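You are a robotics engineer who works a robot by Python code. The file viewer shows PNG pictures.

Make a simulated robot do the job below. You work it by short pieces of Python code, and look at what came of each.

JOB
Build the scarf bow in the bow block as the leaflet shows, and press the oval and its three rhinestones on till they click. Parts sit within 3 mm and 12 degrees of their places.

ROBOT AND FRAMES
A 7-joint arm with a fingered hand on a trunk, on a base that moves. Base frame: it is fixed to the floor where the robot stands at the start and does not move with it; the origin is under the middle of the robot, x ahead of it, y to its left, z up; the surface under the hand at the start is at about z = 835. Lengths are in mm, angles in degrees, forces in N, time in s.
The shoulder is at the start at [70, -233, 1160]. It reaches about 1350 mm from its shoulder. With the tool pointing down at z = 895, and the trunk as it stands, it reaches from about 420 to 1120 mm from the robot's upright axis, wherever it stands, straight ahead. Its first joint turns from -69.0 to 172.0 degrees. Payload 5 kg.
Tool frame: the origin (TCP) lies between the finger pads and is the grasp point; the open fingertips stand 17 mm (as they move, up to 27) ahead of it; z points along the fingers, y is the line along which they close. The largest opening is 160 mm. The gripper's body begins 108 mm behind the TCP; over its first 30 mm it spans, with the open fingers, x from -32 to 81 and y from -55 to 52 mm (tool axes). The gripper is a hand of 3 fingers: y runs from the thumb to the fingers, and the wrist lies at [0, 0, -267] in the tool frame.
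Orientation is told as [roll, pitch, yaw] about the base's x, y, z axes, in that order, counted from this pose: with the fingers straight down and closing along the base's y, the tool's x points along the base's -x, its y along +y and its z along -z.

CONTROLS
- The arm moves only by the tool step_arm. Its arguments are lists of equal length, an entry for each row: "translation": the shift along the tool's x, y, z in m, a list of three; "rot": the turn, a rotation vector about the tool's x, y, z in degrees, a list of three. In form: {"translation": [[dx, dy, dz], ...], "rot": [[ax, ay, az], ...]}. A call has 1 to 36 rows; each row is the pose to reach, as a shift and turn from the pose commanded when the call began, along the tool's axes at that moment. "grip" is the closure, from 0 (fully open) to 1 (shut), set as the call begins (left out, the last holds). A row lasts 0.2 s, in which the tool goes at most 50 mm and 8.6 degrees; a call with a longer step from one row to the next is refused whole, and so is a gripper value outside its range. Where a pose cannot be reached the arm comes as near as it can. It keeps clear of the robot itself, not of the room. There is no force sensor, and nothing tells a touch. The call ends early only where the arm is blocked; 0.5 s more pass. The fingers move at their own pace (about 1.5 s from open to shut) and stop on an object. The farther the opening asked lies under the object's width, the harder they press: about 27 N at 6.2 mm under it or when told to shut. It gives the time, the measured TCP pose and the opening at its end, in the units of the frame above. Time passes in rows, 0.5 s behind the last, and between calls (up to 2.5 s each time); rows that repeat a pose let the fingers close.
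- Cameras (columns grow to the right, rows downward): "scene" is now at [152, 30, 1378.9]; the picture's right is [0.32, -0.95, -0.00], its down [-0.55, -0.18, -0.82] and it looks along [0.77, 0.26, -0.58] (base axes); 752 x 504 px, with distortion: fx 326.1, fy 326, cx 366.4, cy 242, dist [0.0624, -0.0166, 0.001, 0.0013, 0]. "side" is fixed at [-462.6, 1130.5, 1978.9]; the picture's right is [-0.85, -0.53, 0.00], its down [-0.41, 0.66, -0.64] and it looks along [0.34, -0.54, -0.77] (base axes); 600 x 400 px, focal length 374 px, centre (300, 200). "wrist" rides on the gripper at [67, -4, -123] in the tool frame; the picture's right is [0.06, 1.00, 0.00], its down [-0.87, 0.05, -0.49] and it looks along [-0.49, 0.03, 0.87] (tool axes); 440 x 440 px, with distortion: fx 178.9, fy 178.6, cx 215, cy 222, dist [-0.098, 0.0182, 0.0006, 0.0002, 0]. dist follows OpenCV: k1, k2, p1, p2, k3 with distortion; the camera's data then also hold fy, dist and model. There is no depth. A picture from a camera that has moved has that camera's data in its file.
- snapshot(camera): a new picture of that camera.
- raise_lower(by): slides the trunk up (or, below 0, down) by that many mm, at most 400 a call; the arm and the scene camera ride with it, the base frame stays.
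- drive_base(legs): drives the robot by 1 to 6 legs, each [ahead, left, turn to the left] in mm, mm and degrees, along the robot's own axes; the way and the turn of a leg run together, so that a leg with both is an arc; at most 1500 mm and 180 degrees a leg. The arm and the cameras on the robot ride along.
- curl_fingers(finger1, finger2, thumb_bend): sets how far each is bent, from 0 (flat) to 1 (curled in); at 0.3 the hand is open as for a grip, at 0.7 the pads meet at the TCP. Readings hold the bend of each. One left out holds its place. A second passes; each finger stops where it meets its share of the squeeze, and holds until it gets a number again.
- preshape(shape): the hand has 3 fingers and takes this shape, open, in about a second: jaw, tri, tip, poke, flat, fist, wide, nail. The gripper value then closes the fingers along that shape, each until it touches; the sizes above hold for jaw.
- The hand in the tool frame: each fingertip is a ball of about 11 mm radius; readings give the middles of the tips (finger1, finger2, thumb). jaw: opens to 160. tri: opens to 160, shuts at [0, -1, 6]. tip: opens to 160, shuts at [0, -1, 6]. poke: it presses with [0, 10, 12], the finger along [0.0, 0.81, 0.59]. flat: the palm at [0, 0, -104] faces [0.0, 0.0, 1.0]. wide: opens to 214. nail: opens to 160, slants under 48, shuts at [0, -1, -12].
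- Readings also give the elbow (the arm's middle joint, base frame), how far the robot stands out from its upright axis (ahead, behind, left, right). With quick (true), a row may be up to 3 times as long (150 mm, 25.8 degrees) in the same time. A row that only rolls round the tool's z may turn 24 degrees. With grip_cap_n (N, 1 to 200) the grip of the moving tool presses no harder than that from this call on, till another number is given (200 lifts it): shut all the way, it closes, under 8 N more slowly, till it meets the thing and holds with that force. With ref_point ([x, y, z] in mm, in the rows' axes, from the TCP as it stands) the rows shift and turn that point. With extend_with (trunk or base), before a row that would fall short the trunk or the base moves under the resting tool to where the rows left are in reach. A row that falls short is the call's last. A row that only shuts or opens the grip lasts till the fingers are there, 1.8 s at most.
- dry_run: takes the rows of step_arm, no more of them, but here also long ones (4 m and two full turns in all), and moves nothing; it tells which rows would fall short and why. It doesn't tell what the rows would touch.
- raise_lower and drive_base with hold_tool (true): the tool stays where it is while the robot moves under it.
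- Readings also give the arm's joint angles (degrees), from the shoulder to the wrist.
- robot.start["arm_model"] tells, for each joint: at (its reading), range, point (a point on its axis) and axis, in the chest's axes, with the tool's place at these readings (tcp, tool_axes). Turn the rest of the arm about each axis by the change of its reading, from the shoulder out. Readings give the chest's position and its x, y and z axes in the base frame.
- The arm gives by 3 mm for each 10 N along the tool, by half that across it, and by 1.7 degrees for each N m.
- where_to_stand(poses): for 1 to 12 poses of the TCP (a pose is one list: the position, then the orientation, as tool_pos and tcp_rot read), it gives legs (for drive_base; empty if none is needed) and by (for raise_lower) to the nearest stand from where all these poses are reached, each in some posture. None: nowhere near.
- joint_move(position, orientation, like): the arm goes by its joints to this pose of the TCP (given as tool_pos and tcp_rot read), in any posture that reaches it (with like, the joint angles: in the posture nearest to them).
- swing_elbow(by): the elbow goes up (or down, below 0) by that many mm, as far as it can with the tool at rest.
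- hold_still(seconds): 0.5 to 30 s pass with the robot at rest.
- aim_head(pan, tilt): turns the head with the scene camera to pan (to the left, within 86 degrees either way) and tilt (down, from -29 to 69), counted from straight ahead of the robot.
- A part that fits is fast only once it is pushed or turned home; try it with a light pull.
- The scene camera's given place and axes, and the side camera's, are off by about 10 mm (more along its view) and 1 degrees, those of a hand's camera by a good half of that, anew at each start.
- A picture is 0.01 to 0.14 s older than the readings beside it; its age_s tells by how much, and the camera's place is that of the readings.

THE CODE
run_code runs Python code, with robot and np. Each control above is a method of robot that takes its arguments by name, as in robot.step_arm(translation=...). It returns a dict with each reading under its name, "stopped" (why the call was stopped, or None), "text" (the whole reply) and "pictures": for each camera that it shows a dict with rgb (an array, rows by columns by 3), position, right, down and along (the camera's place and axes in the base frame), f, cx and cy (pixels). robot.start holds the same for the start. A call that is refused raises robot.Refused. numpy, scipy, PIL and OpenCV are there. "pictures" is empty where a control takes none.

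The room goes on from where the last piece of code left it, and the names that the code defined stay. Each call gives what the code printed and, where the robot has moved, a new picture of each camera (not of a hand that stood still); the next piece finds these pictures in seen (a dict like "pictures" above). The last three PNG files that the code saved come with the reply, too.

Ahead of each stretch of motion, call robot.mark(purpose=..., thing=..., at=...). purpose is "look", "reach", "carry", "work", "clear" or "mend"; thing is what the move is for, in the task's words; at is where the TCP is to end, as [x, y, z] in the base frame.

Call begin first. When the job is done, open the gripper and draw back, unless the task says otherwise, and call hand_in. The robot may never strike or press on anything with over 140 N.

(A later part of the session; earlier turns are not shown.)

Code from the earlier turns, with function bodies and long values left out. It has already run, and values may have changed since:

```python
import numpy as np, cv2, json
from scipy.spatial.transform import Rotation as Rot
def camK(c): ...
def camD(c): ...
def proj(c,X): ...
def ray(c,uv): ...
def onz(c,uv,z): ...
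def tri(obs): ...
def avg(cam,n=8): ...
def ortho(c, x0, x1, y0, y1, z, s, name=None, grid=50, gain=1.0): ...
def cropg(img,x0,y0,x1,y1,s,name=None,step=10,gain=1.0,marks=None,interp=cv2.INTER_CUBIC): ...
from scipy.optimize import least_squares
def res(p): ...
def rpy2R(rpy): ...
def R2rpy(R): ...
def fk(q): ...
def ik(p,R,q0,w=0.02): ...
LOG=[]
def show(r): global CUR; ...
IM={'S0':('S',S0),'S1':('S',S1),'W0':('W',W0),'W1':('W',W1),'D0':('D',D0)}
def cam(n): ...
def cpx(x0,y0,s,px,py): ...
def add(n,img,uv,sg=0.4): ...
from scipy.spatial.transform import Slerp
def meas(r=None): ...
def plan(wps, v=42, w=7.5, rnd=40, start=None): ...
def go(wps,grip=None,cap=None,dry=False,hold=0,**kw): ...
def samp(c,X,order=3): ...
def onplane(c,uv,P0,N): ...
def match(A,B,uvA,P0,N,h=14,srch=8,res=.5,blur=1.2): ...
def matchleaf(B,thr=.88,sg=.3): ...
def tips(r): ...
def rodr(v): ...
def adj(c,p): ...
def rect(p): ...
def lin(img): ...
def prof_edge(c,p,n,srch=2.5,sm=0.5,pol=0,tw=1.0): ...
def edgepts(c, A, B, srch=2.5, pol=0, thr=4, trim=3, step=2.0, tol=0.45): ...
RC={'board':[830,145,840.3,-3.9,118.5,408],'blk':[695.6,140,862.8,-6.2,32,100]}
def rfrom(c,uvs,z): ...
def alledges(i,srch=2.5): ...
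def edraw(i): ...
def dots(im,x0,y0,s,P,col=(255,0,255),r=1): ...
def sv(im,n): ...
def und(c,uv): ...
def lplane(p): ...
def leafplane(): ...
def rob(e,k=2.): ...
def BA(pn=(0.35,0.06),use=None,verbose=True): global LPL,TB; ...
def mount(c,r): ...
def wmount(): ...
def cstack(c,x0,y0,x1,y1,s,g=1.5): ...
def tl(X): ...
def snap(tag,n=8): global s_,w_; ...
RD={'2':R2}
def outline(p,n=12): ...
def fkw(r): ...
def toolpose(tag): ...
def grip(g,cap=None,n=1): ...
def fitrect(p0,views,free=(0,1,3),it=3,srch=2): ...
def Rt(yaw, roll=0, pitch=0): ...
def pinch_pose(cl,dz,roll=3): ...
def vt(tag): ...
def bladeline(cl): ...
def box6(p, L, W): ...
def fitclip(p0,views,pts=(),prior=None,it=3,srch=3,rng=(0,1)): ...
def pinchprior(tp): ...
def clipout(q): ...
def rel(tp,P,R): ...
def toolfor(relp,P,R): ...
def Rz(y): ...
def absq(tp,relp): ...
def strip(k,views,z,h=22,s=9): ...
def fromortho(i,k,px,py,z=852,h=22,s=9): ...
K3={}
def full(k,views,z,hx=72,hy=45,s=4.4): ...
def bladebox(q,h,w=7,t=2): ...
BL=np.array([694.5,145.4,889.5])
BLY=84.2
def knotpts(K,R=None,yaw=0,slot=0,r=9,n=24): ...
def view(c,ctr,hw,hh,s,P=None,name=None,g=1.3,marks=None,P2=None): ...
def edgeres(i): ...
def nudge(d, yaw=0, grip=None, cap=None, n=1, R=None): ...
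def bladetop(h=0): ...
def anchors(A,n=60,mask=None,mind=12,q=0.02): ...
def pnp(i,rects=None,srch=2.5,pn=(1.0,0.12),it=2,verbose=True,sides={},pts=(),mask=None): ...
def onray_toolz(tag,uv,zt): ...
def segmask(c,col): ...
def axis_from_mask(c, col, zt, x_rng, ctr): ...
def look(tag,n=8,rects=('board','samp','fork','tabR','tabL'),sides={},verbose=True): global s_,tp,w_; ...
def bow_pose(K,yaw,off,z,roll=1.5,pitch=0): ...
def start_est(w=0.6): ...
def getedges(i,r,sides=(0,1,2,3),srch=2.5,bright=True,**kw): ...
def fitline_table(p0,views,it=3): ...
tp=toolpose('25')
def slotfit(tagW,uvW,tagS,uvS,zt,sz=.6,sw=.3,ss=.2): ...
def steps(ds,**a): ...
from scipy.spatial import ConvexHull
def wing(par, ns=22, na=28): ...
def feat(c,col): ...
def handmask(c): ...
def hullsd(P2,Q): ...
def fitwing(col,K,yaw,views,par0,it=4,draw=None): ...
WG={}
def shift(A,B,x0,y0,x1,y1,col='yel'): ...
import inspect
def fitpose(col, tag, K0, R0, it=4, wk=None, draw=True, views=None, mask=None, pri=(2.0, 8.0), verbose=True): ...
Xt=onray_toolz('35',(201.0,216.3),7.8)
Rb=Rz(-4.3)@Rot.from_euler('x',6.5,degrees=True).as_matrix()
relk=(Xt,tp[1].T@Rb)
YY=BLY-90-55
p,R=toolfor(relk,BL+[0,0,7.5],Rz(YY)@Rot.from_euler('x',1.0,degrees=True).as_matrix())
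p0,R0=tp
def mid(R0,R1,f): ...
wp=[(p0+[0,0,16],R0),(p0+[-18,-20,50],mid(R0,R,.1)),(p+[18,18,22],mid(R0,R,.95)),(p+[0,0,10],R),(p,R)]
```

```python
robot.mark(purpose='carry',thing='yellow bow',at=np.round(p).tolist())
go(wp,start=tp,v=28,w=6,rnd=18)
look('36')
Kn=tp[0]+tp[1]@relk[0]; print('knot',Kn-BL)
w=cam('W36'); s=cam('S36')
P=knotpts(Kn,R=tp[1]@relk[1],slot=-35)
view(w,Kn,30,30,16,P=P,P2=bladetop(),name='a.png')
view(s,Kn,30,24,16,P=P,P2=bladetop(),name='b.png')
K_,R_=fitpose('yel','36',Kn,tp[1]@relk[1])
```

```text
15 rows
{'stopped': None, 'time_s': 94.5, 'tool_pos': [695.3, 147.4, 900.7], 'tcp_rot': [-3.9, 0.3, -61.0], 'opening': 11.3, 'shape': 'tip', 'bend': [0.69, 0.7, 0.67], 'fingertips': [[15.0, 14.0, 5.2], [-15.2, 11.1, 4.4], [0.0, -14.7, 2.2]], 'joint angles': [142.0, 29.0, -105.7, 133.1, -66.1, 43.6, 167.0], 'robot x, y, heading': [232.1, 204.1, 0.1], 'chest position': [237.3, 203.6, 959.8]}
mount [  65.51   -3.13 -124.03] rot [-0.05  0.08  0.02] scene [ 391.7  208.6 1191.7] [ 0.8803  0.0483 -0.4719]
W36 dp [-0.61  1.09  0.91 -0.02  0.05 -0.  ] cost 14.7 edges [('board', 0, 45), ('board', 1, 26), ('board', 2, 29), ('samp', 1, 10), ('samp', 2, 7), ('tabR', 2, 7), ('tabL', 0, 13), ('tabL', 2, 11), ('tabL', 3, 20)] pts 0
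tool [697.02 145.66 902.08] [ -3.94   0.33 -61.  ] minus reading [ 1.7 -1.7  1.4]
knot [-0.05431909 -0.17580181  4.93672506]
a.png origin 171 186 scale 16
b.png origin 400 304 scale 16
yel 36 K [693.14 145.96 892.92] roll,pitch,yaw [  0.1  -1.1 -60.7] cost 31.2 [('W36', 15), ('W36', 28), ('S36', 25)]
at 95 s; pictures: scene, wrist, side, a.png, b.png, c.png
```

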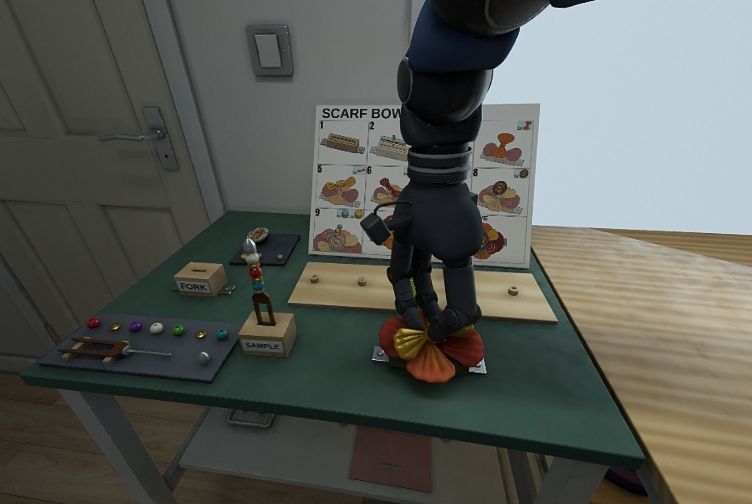

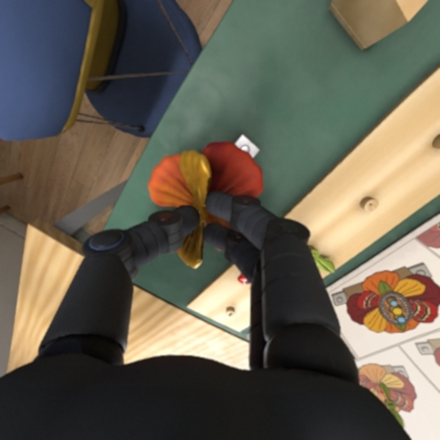

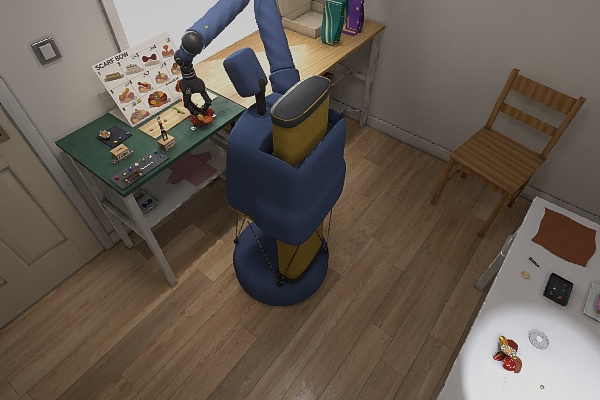

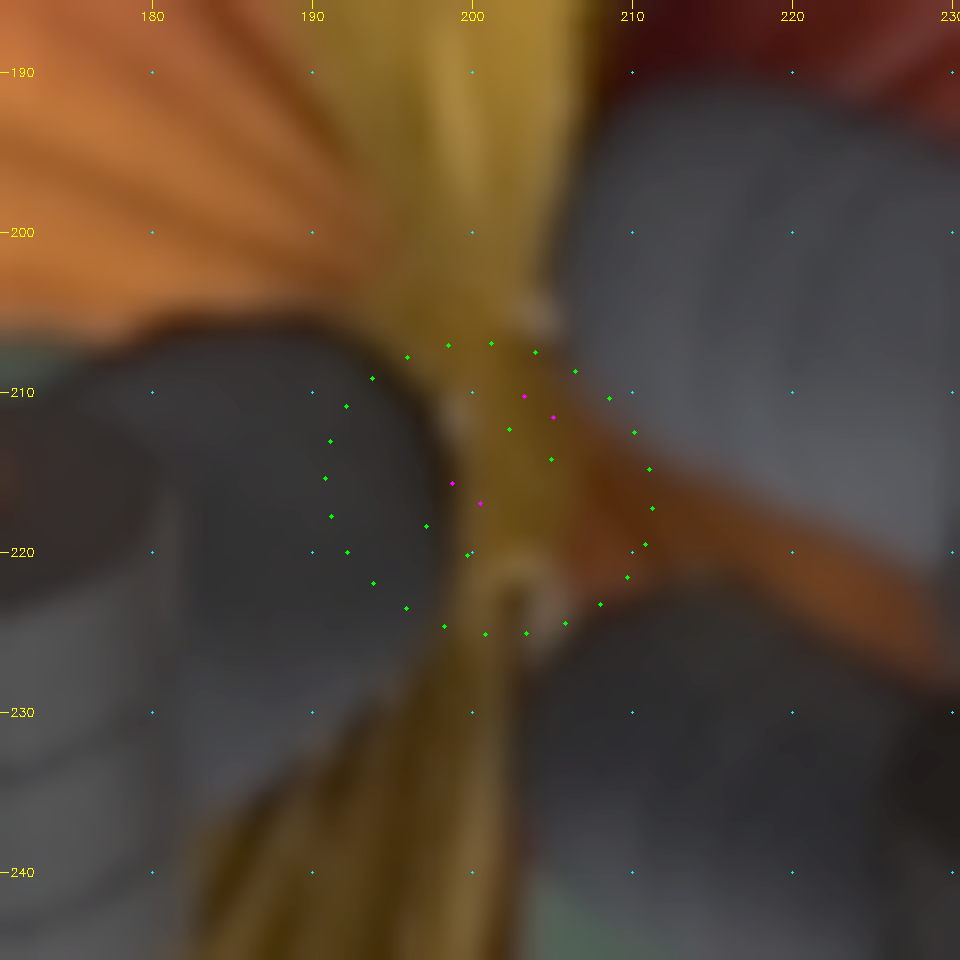

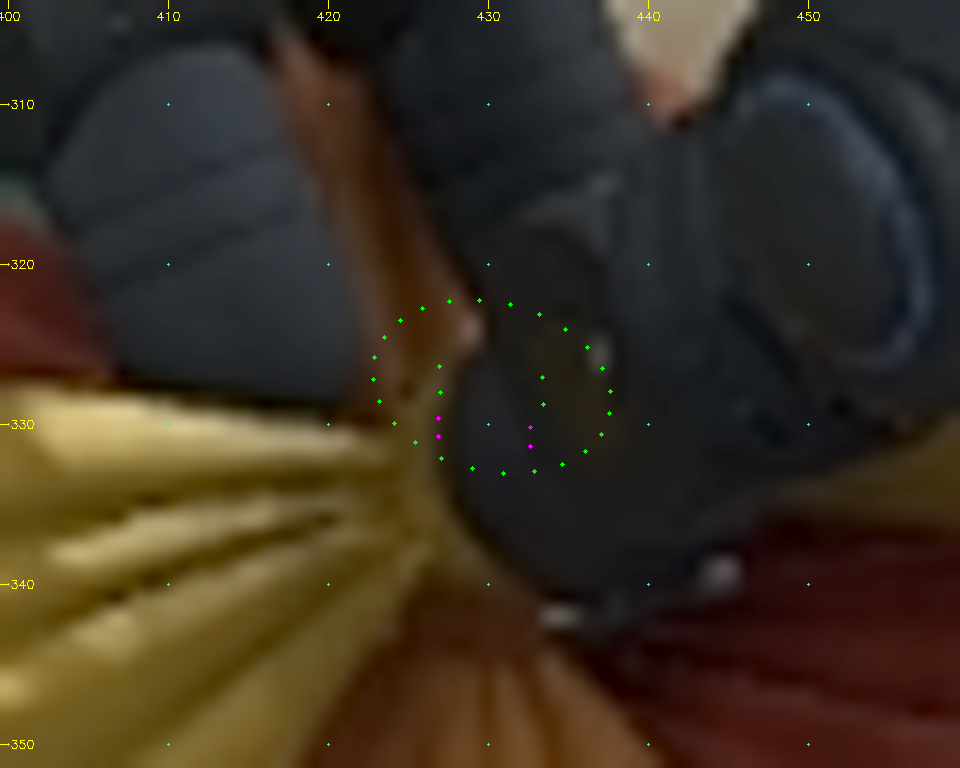

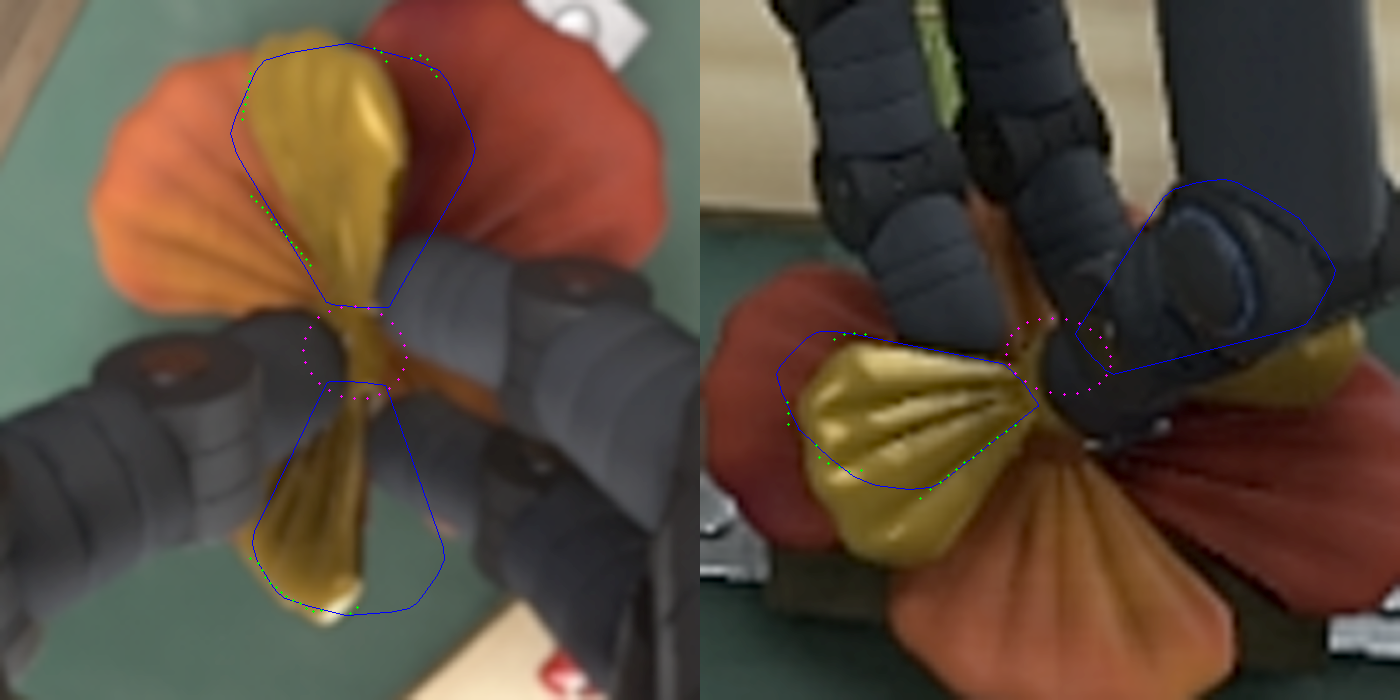

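```python
Rx=lambda a:Rot.from_euler('x',a,degrees=True).as_matrix()
Ry=lambda a:Rot.from_euler('y',a,degrees=True).as_matrix()
for a in (45,58,70):
    K_,R_=fitpose('yel','36',Kn+[0,0,-1],Rz(-61)@Rx(a),it=5,pri=(3,15))
print('tool frame',rel(tp,K_,R_)[0], 'vs blade',K_-BL)
print(vt('36'), (vt('36')-K_)@R_)
print('blade in bow frame',(bladetop()-K_)@R_)
for t in RD:
    print(t,RD[t].get('shape'),RD[t].get('opening'),RD[t].get('bend'),RD[t].get('fingertips'))
sv(cropg(cam('W36'),130,130,290,290,7,None,10,1.5),'a.png')
sv(cropg(cam('S36'),370,280,500,390,9,None,10,1.7),'b.png')
```

```text
yel 36 K [688.77 146.03 890.6 ] roll,pitch,yaw [ 40.1  -3.5 -65.5] cost 39.8 [('W36', 27), ('W36', 54), ('S36', 18), ('S36', 42)]
yel 36 K [691.08 145.   893.52] roll,pitch,yaw [ 53.8   3.6 -64.3] cost 52.1 [('W36', 27), ('W36', 35), ('S36', 19), ('S36', 28)]
yel 36 K [691.07 144.84 894.13] roll,pitch,yaw [ 58.7   4.7 -64.2] cost 52.9 [('W36', 20), ('W36', 48), ('S36', 17), ('S36', 27)]
tool frame [ 2.12125131 -5.0397605   8.32634293] vs blade [-3.42983288 -0.56182999  4.63294269]
[[702.12366392 165.61782566 896.13142458]
 [714.82850593 137.75019489 897.06500015]
 [682.08680995 138.69673668 900.56034136]] [[-1.40051856e+01  1.06099861e+01 -1.57876782e+01]
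 [ 1.64371860e+01  1.31613584e+01 -1.34124038e+01]
 [ 1.08787734e+00 -4.04029073e-03  1.25914999e+01]]
blade in bow frame [[ 4.85401331 -2.41464323 -4.21588582]
 [ 3.80872255 -3.37193759 -2.80487387]
 [-1.08676871 -0.9210576  -7.60355625]
 [-2.13205947 -1.87835196 -6.1925443 ]]
2 tip 36.1 [0.63, 0.63, 0.61] [[15.1, 25.3, 4.8], [-14.3, 24.5, 5.0], [-0.2, -26.1, 2.7]]
3 tip 33.1 [0.62, 0.62, 0.62] [[14.7, 25.9, 5.9], [-15.0, 25.7, 5.8], [0.1, -28.3, 5.3]]
4 tip 22.2 [0.64, 0.64, 0.65] [[15.6, 20.9, 5.8], [-14.7, 22.2, 5.5], [0.5, -22.7, 5.0]]
5 tip 15.5 [0.68, 0.68, 0.66] [[15.6, 16.4, 5.1], [-15.2, 15.1, 5.2], [0.5, -17.3, 4.0]]
6 tip 10.2 [0.68, 0.68, 0.68] [[14.8, 15.0, 6.5], [-14.8, 15.3, 5.4], [0.1, -15.6, 3.2]]
7 tip 0.0 [0.72, 0.72, 0.7] [[15.1, 5.7, 4.6], [-15.1, 5.5, 5.1], [0.2, -5.0, 2.9]]
8 nail 24.8 [0.7, 0.7, 0.54] [[14.8, 20.6, -11.9], [-15.5, 21.2, -11.1], [-0.1, -23.6, -13.6]]
9 tip 24.5 [0.65, 0.65, 0.63] [[14.6, 20.9, 6.5], [-14.3, 20.5, 6.0], [-0.9, -25.6, 4.7]]
10 tip 17.2 [0.66, 0.66, 0.66] [[15.0, 19.0, 6.7], [-15.5, 19.5, 5.9], [1.1, -20.9, 5.0]]
11 tip 0.0 [0.71, 0.72, 0.7] [[15.5, 7.0, 5.8], [-15.2, 4.2, 4.8], [-0.4, -7.3, 4.2]]
12 tip 0.0 [0.71, 0.72, 0.7] [[15.5, 7.0, 5.8], [-15.2, 4.2, 4.8], [-0.4, -7.3, 4.2]]
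13 tip 0.0 [0.71, 0.72, 0.7] [[15.5, 7.0, 5.8], [-15.2, 4.2, 4.8], [-0.4, -7.3, 4.2]]
14 tip 37.4 [0.6, 0.6, 0.61] [[14.3, 29.9, 6.4], [-14.6, 29.9, 5.9], [-1.1, -30.6, 4.7]]
15 tip 33.2 [0.61, 0.62, 0.62] [[15.2, 28.4, 7.0], [-14.4, 26.7, 6.8], [-0.5, -28.7, 5.5]]
16 tip 33.3 [0.61, 0.62, 0.61] [[15.2, 28.4, 7.0], [-14.4, 26.7, 6.8], [-0.5, -28.7, 5.5]]
17 tip 21.9 [0.64, 0.64, 0.65] [[15.2, 22.3, 5.5], [-15.2, 23.1, 5.8], [0.2, -21.1, 4.2]]
18 tip 21.2 [0.64, 0.64, 0.65] [[14.9, 21.6, 6.0], [-15.3, 21.8, 5.9], [0.2, -21.1, 4.2]]
19 tip 21.5 [0.65, 0.64, 0.65] [[15.7, 20.9, 5.7], [-15.3, 21.8, 5.9], [0.2, -21.1, 4.2]]
20 tip 21.5 [0.65, 0.64, 0.65] [[15.7, 20.9, 5.7], [-15.3, 21.8, 5.9], [0.2, -21.1, 4.2]]
21 tip 21.5 [0.65, 0.64, 0.65] [[15.7, 20.9, 5.7], [-15.3, 21.8, 5.9], [0.2, -21.1, 4.2]]
22 tip 39.1 [0.6, 0.6, 0.6] [[14.7, 31.7, 7.5], [-14.4, 30.7, 7.1], [0.2, -31.7, 4.6]]
23 tip 39.5 [0.6, 0.6, 0.6] [[14.7, 31.7, 7.5], [-14.4, 30.7, 7.1], [0.2, -31.7, 4.6]]
24 tip 19.8 [0.65, 0.65, 0.65] [[15.1, 21.0, 7.5], [-15.1, 21.4, 7.3], [0.1, -22.4, 3.9]]
25 tip 19.8 [0.65, 0.65, 0.65] [[14.7, 20.1, 6.1], [-15.5, 20.7, 6.3], [-0.2, -22.4, 4.8]]
26 tip 19.8 [0.65, 0.65, 0.65] [[14.7, 20.1, 6.1], [-15.5, 20.7, 6.3], [-0.2, -22.4, 4.8]]
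27 tip 19.9 [0.65, 0.65, 0.65] [[15.7, 20.1, 6.9], [-14.5, 20.0, 7.3], [-0.2, -22.4, 4.8]]
28 tip 38.4 [0.6, 0.6, 0.6] [[14.7, 30.1, 7.3], [-15.8, 29.6, 7.0], [0.3, -31.2, 5.5]]
29 tip 30.3 [0.62, 0.62, 0.63] [[15.3, 26.2, 5.2], [-14.6, 26.0, 6.8], [-0.2, -28.5, 4.8]]
30 tip 14.5 [0.67, 0.66, 0.66] [[15.1, 16.6, 6.4], [-14.8, 17.6, 6.2], [0.3, -19.0, 4.3]]
31 tip 13.7 [0.67, 0.67, 0.67] [[15.1, 16.6, 6.4], [-14.9, 16.3, 6.0], [0.0, -18.2, 3.9]]
32 tip 26.7 [0.64, 0.64, 0.63] [[15.2, 24.1, 5.8], [-15.2, 22.3, 5.6], [0.3, -24.0, 4.2]]
33 tip 15.3 [0.67, 0.67, 0.66] [[14.4, 16.4, 6.3], [-14.9, 16.0, 5.7], [0.4, -20.8, 5.1]]
34 tip 13.8 [0.67, 0.67, 0.66] [[14.4, 16.4, 6.3], [-14.9, 16.0, 5.7], [-0.1, -18.8, 5.7]]
35 tip 13.8 [0.67, 0.67, 0.66] [[14.4, 16.4, 6.3], [-14.9, 16.0, 5.7], [-0.1, -18.8, 5.7]]
36 tip 11.3 [0.69, 0.7, 0.67] [[15.0, 14.0, 5.2], [-15.2, 11.1, 4.4], [0.0, -14.7, 2.2]]
at 95 s; pictures: c.png, a.png, b.png
```

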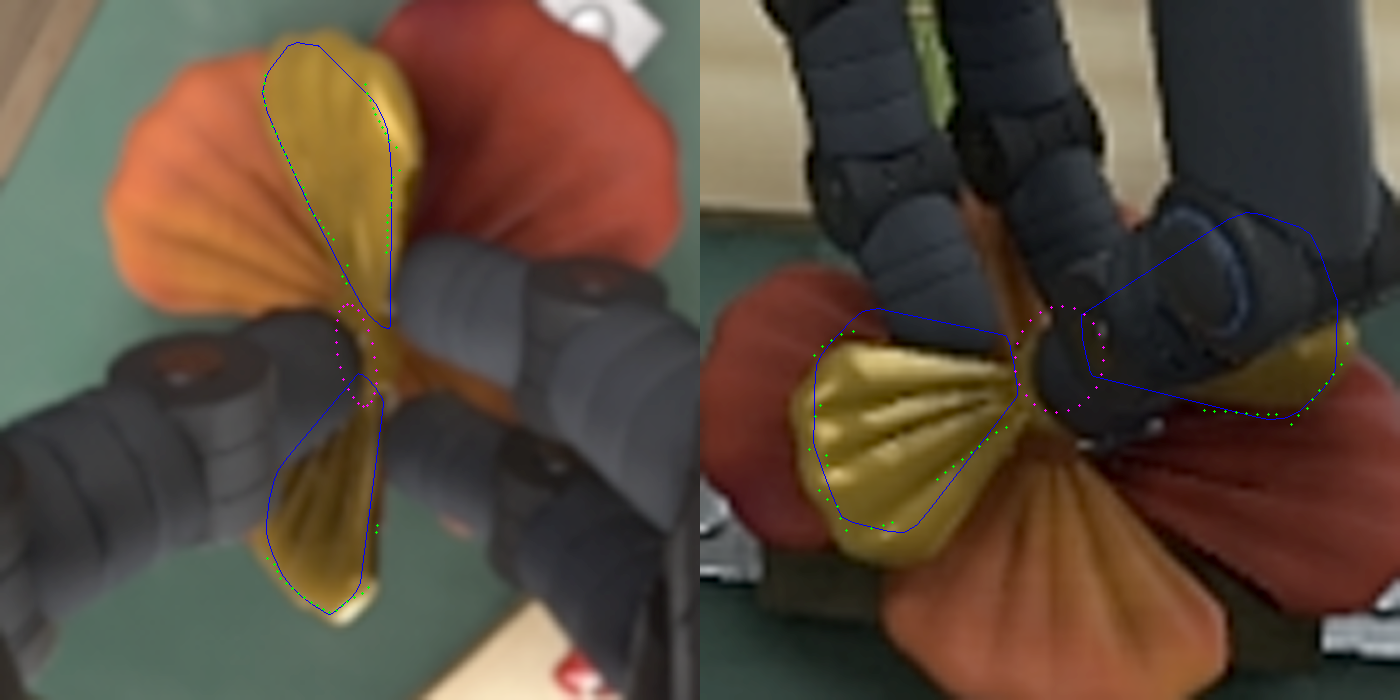

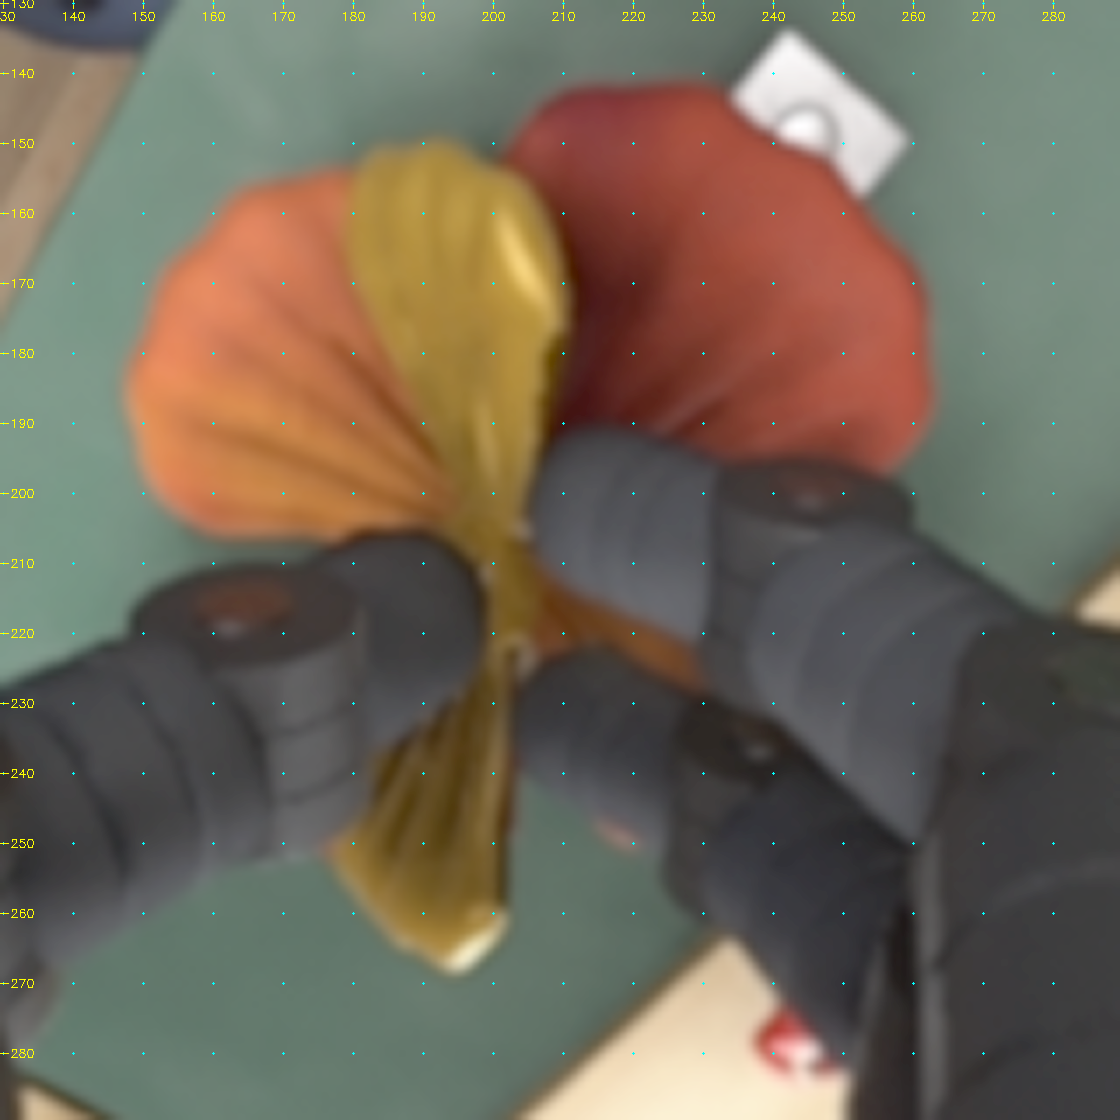

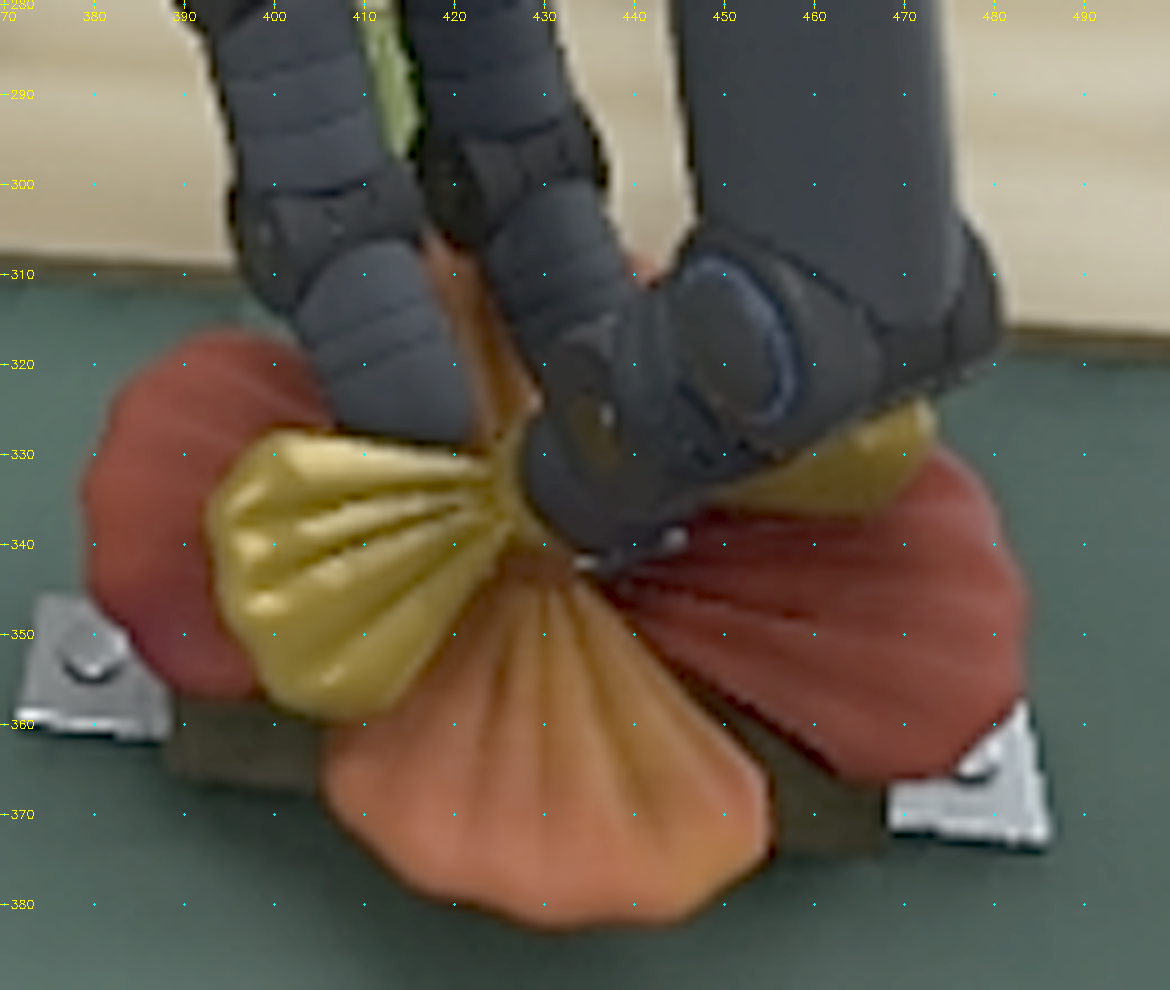

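```python
print({k:np.round(v,1) for k,v in RC.items()})
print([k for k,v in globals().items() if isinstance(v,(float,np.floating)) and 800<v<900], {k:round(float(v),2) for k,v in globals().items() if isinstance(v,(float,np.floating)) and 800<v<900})
ortho(cam('S35'),590,960,-140,420,836,2.2,'a.png',50,1.4)
ortho(cam('W36'),590,960,-140,420,836,2.2,'b.png',50,1.1)
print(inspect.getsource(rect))
print(robot.start['text'][:1500])
```

```text
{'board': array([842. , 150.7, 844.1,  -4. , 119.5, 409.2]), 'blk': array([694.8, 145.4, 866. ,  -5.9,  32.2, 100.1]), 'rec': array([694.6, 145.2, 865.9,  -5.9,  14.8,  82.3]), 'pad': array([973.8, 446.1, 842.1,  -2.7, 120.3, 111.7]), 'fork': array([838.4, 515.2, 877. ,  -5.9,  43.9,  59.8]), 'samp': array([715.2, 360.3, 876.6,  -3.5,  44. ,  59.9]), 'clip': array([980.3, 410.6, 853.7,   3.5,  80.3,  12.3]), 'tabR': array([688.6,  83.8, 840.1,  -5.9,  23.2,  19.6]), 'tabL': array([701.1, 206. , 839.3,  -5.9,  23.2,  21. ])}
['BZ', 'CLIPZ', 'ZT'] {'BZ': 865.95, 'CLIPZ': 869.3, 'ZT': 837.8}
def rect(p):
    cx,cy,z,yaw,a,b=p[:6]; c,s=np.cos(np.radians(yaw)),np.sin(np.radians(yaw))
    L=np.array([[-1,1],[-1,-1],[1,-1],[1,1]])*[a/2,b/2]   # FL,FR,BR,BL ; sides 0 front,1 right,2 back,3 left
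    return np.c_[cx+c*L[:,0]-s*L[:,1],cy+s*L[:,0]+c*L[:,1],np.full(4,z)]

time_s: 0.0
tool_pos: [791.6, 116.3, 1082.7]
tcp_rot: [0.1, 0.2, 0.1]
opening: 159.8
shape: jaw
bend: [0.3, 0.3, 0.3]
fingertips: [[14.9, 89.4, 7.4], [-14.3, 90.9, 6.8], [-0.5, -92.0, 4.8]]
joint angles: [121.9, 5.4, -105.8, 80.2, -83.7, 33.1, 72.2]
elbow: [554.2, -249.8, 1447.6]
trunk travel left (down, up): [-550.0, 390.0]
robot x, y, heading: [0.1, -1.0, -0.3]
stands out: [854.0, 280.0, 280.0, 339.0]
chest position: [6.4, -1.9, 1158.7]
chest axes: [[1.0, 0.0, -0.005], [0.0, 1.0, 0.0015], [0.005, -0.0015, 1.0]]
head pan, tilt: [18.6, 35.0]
at 95 s; pictures: a.png, b.png
```

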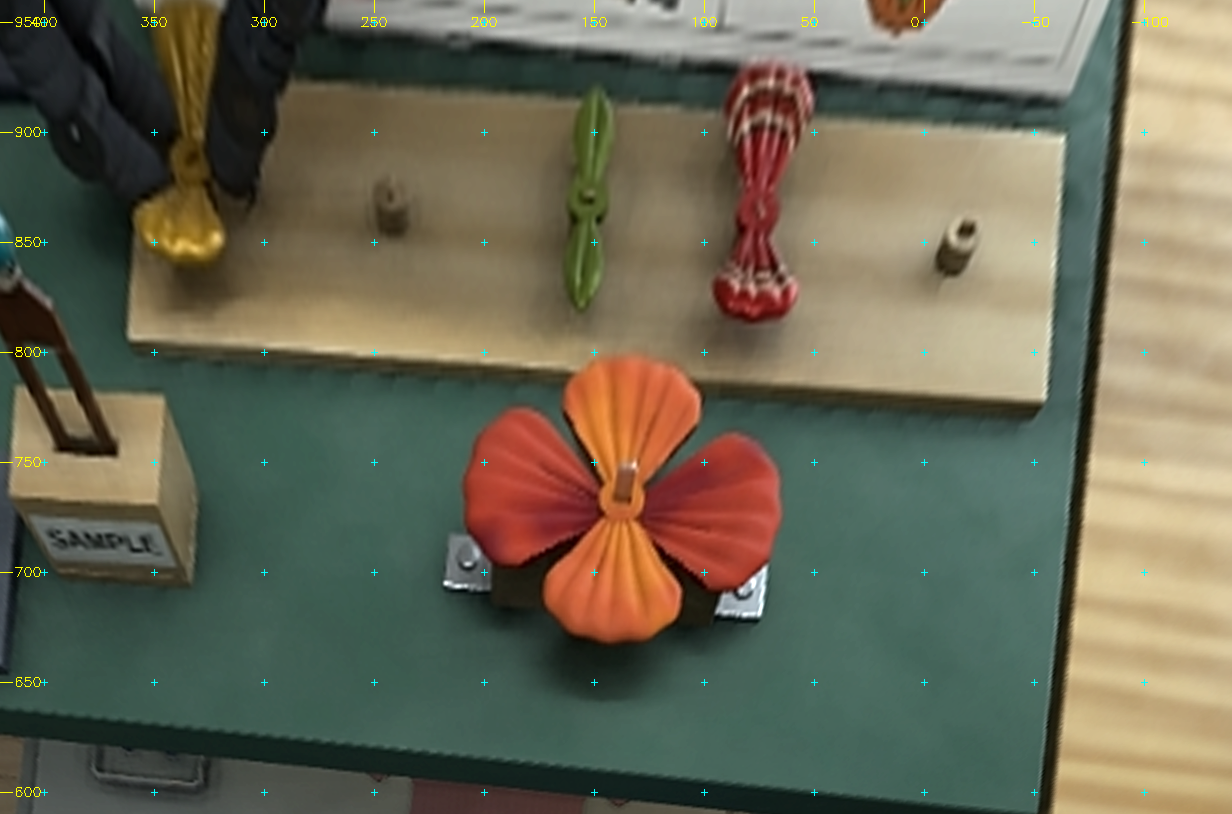

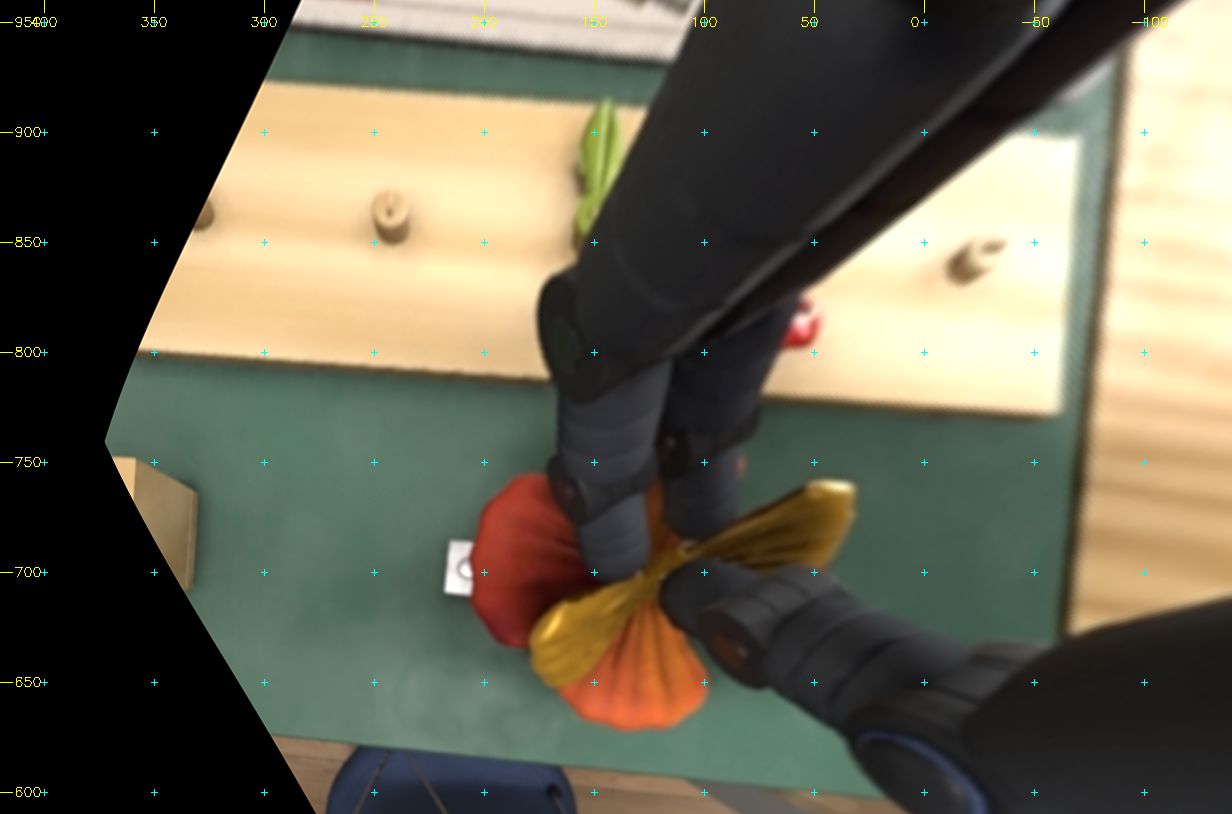

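```python
robot.mark(purpose='mend',thing='yellow bow',at=[688,5,858])
steps([[0,0,2],[0,0,6],[0,0,10]])
look('37',verbose=False)
sv(np.hstack([cropg(cam('W'+t),150,140,250,280,6,None,10,1.5) for t in('36','37')]),'a.png')
sv(cropg(cam('S37'),370,280,500,390,9,None,10,1.7),'b.png')
```

```text
{'stopped': None, 'time_s': 95.8, 'tool_pos': [697.7, 146.3, 912.3], 'tcp_rot': [-3.8, 0.2, -61.0], 'opening': 0.2, 'shape': 'tip', 'bend': [0.71, 0.71, 0.71], 'fingertips': [[14.7, 7.8, 6.2], [-14.9, 7.3, 6.4], [0.4, -9.9, 4.4]], 'joint angles': [142.8, 29.2, -105.3, 132.4, -66.8, 44.8, 166.2], 'robot x, y, heading': [232.1, 204.1, 0.1], 'chest position': [237.3, 203.6, 959.8]}
mount [  67.05   -4.26 -124.46] rot [-0.24  0.14  0.02] scene [ 391.7  208.6 1191.7] [ 0.8804  0.0483 -0.4718]
tool [697.81 145.4  913.53] [ -3.9    0.38 -60.93] minus reading [ 0.1 -0.9  1.2]
at 96 s; pictures: scene, wrist, side, a.png, b.png
```

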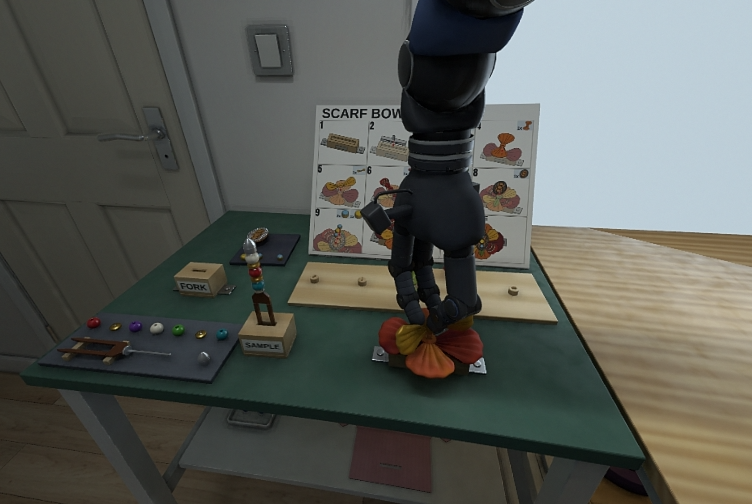

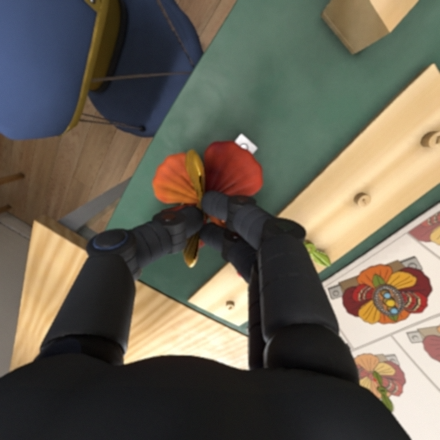

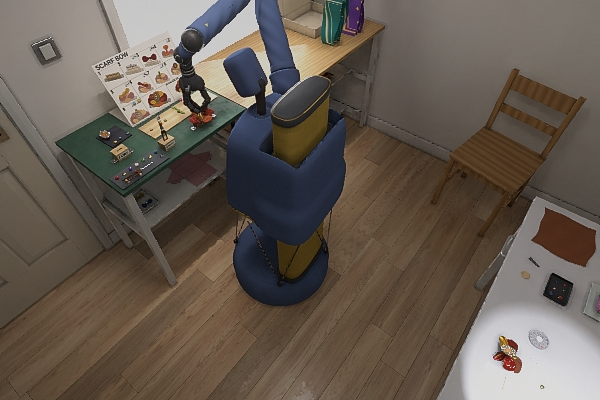

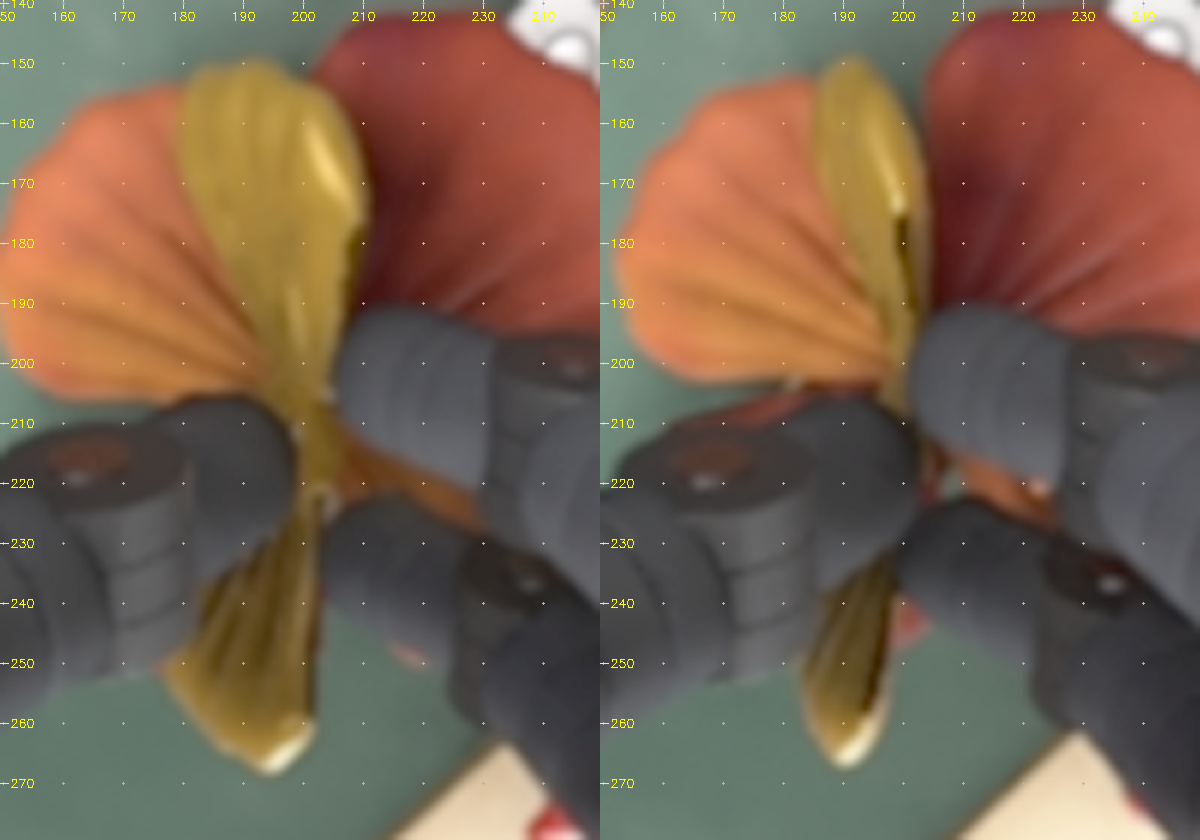

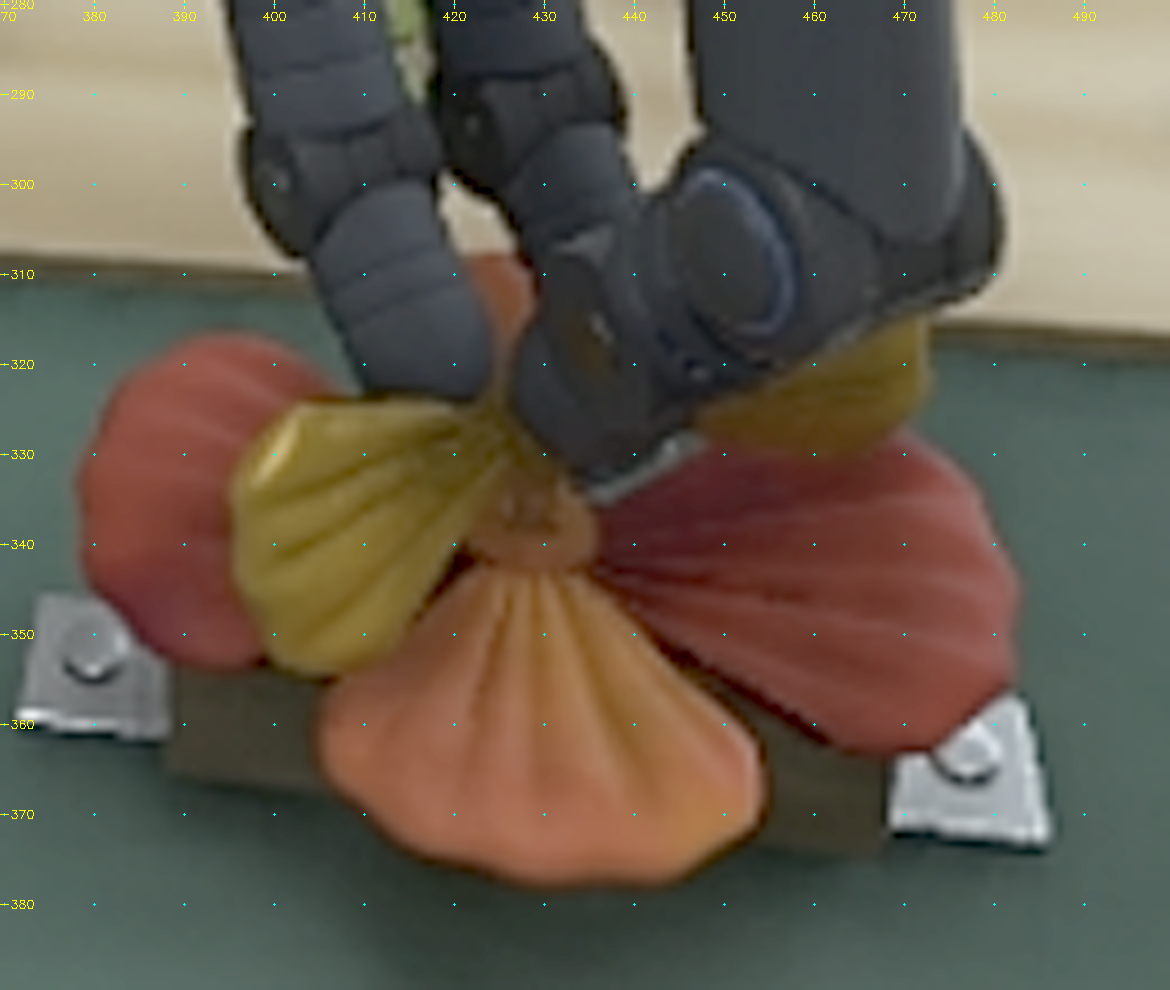

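```python
ims=[ortho(cam('S'+t),615,775,65,225,876,3.2,None,20,1.6) for t in ('35','36','37')]
sv(np.hstack(ims),'a.png')
ims=[ortho(cam('W'+t),615,775,65,225,876,3.2,None,20,1.1) for t in ('28','36','37')]
sv(np.hstack(ims),'b.png')
sv(np.hstack([cropg(cam('S'+t),365,300,495,390,5,None,10,1.7) for t in('35','37')]),'c.png')
```

```text
at 96 s; pictures: a.png, b.png, c.png
```

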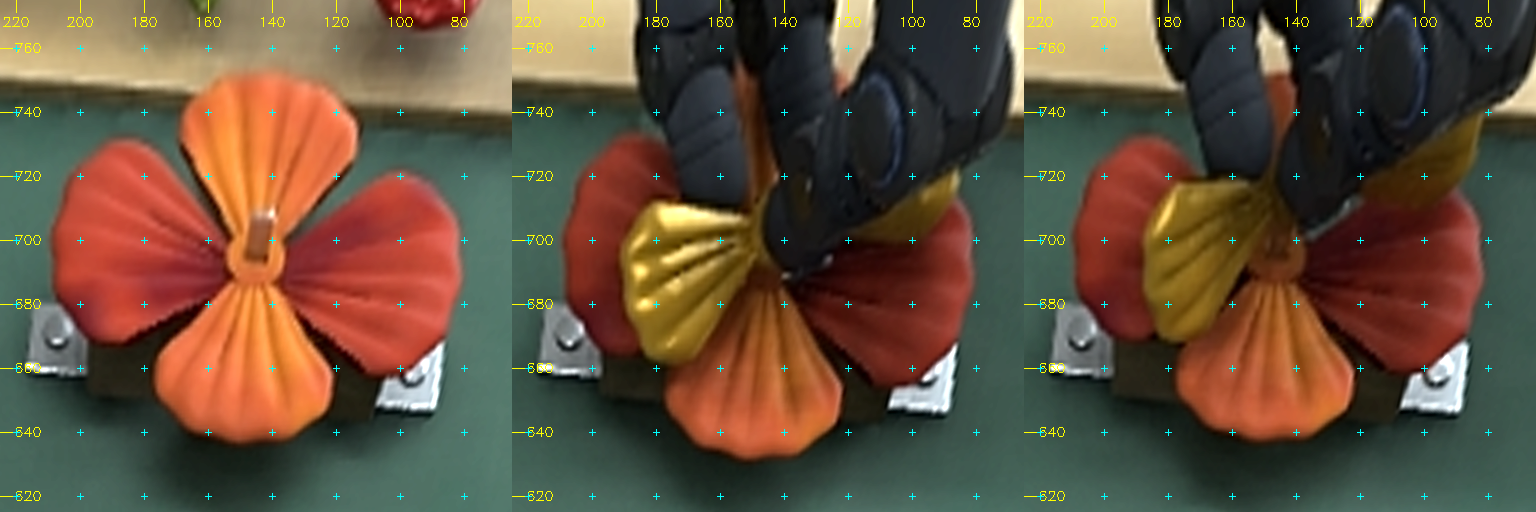

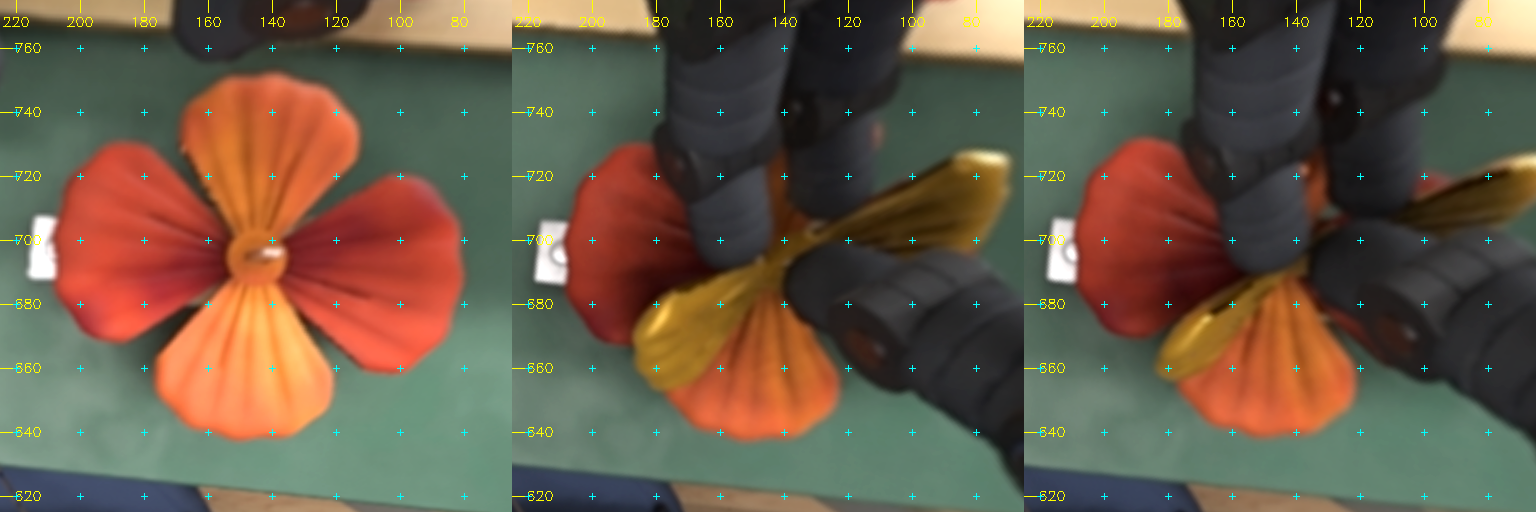

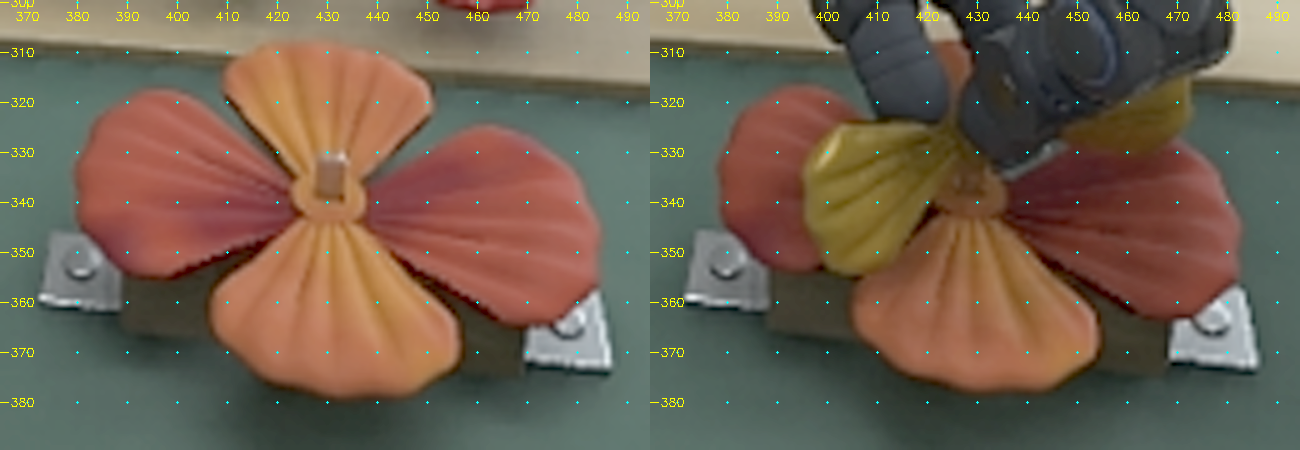

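```python
for t in ('0','1'):
    c=IM['S'+t][1]; print(t,c['position'])
print([ (l.get('time_s'),l.get('opening'),l.get('shape'),l.get('fingertips')) for l in LOG][:12])
c=cam('S0'); u=proj(c,np.array([791.6,116.3,1100])).astype(int); print(u)
sv(cropg(c,max(0,u[0]-90),max(0,u[1]-80),u[0]+90,u[1]+40,6,None,10,1.6),'a.png')
sv(cropg(cam('W0'),0,100,440,380,3,None,20,1.6),'b.png')
sv(np.hstack([cropg(cam('W'+t),70,150,340,330,2.6,None,20,1.7) for t in('8','9')]),'c.png')
```

```text
0 [ 152.    30.  1378.9]
1 [ 391.7  208.5 1192.6]
[(15.4, 36.1, 'tip', [[15.1, 25.3, 4.8], [-14.3, 24.5, 5.0], [-0.2, -26.1, 2.7]]), (17.5, 33.1, 'tip', [[14.7, 25.9, 5.9], [-15.0, 25.7, 5.8], [0.1, -28.3, 5.3]]), (18.8, 22.2, 'tip', [[15.6, 20.9, 5.8], [-14.7, 22.2, 5.5], [0.5, -22.7, 5.0]]), (26.3, 0.0, 'tip', [[15.1, 5.7, 4.6], [-15.1, 5.5, 5.1], [0.2, -5.0, 2.9]]), (29.4, 62.9, 'tip', [[15.2, 41.6, 6.8], [-14.6, 42.5, 6.6], [0.0, -43.6, 4.7]]), (37.0, 24.5, 'tip', [[14.6, 20.9, 6.5], [-14.3, 20.5, 6.0], [-0.9, -25.6, 4.7]]), (38.3, 17.2, 'tip', [[15.0, 19.0, 6.7], [-15.5, 19.5, 5.9], [1.1, -20.9, 5.0]]), (44.3, 0.0, 'tip', [[15.5, 7.0, 5.8], [-15.2, 4.2, 4.8], [-0.4, -7.3, 4.2]]), (45.8, 0.0, 'tip', [[15.5, 7.0, 5.8], [-15.2, 4.2, 4.8], [-0.4, -7.3, 4.2]]), (50.8, 33.2, 'tip', [[15.2, 28.4, 7.0], [-14.4, 26.7, 6.8], [-0.5, -28.7, 5.5]]), (52.1, 33.3, 'tip', [[15.2, 28.4, 7.0], [-14.4, 26.7, 6.8], [-0.5, -28.7, 5.5]]), (60.2, 21.5, 'tip', [[15.7, 20.9, 5.7], [-15.3, 21.8, 5.9], [0.2, -21.1, 4.2]])]
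[423 163]
at 96 s; pictures: a.png, b.png, c.png
```

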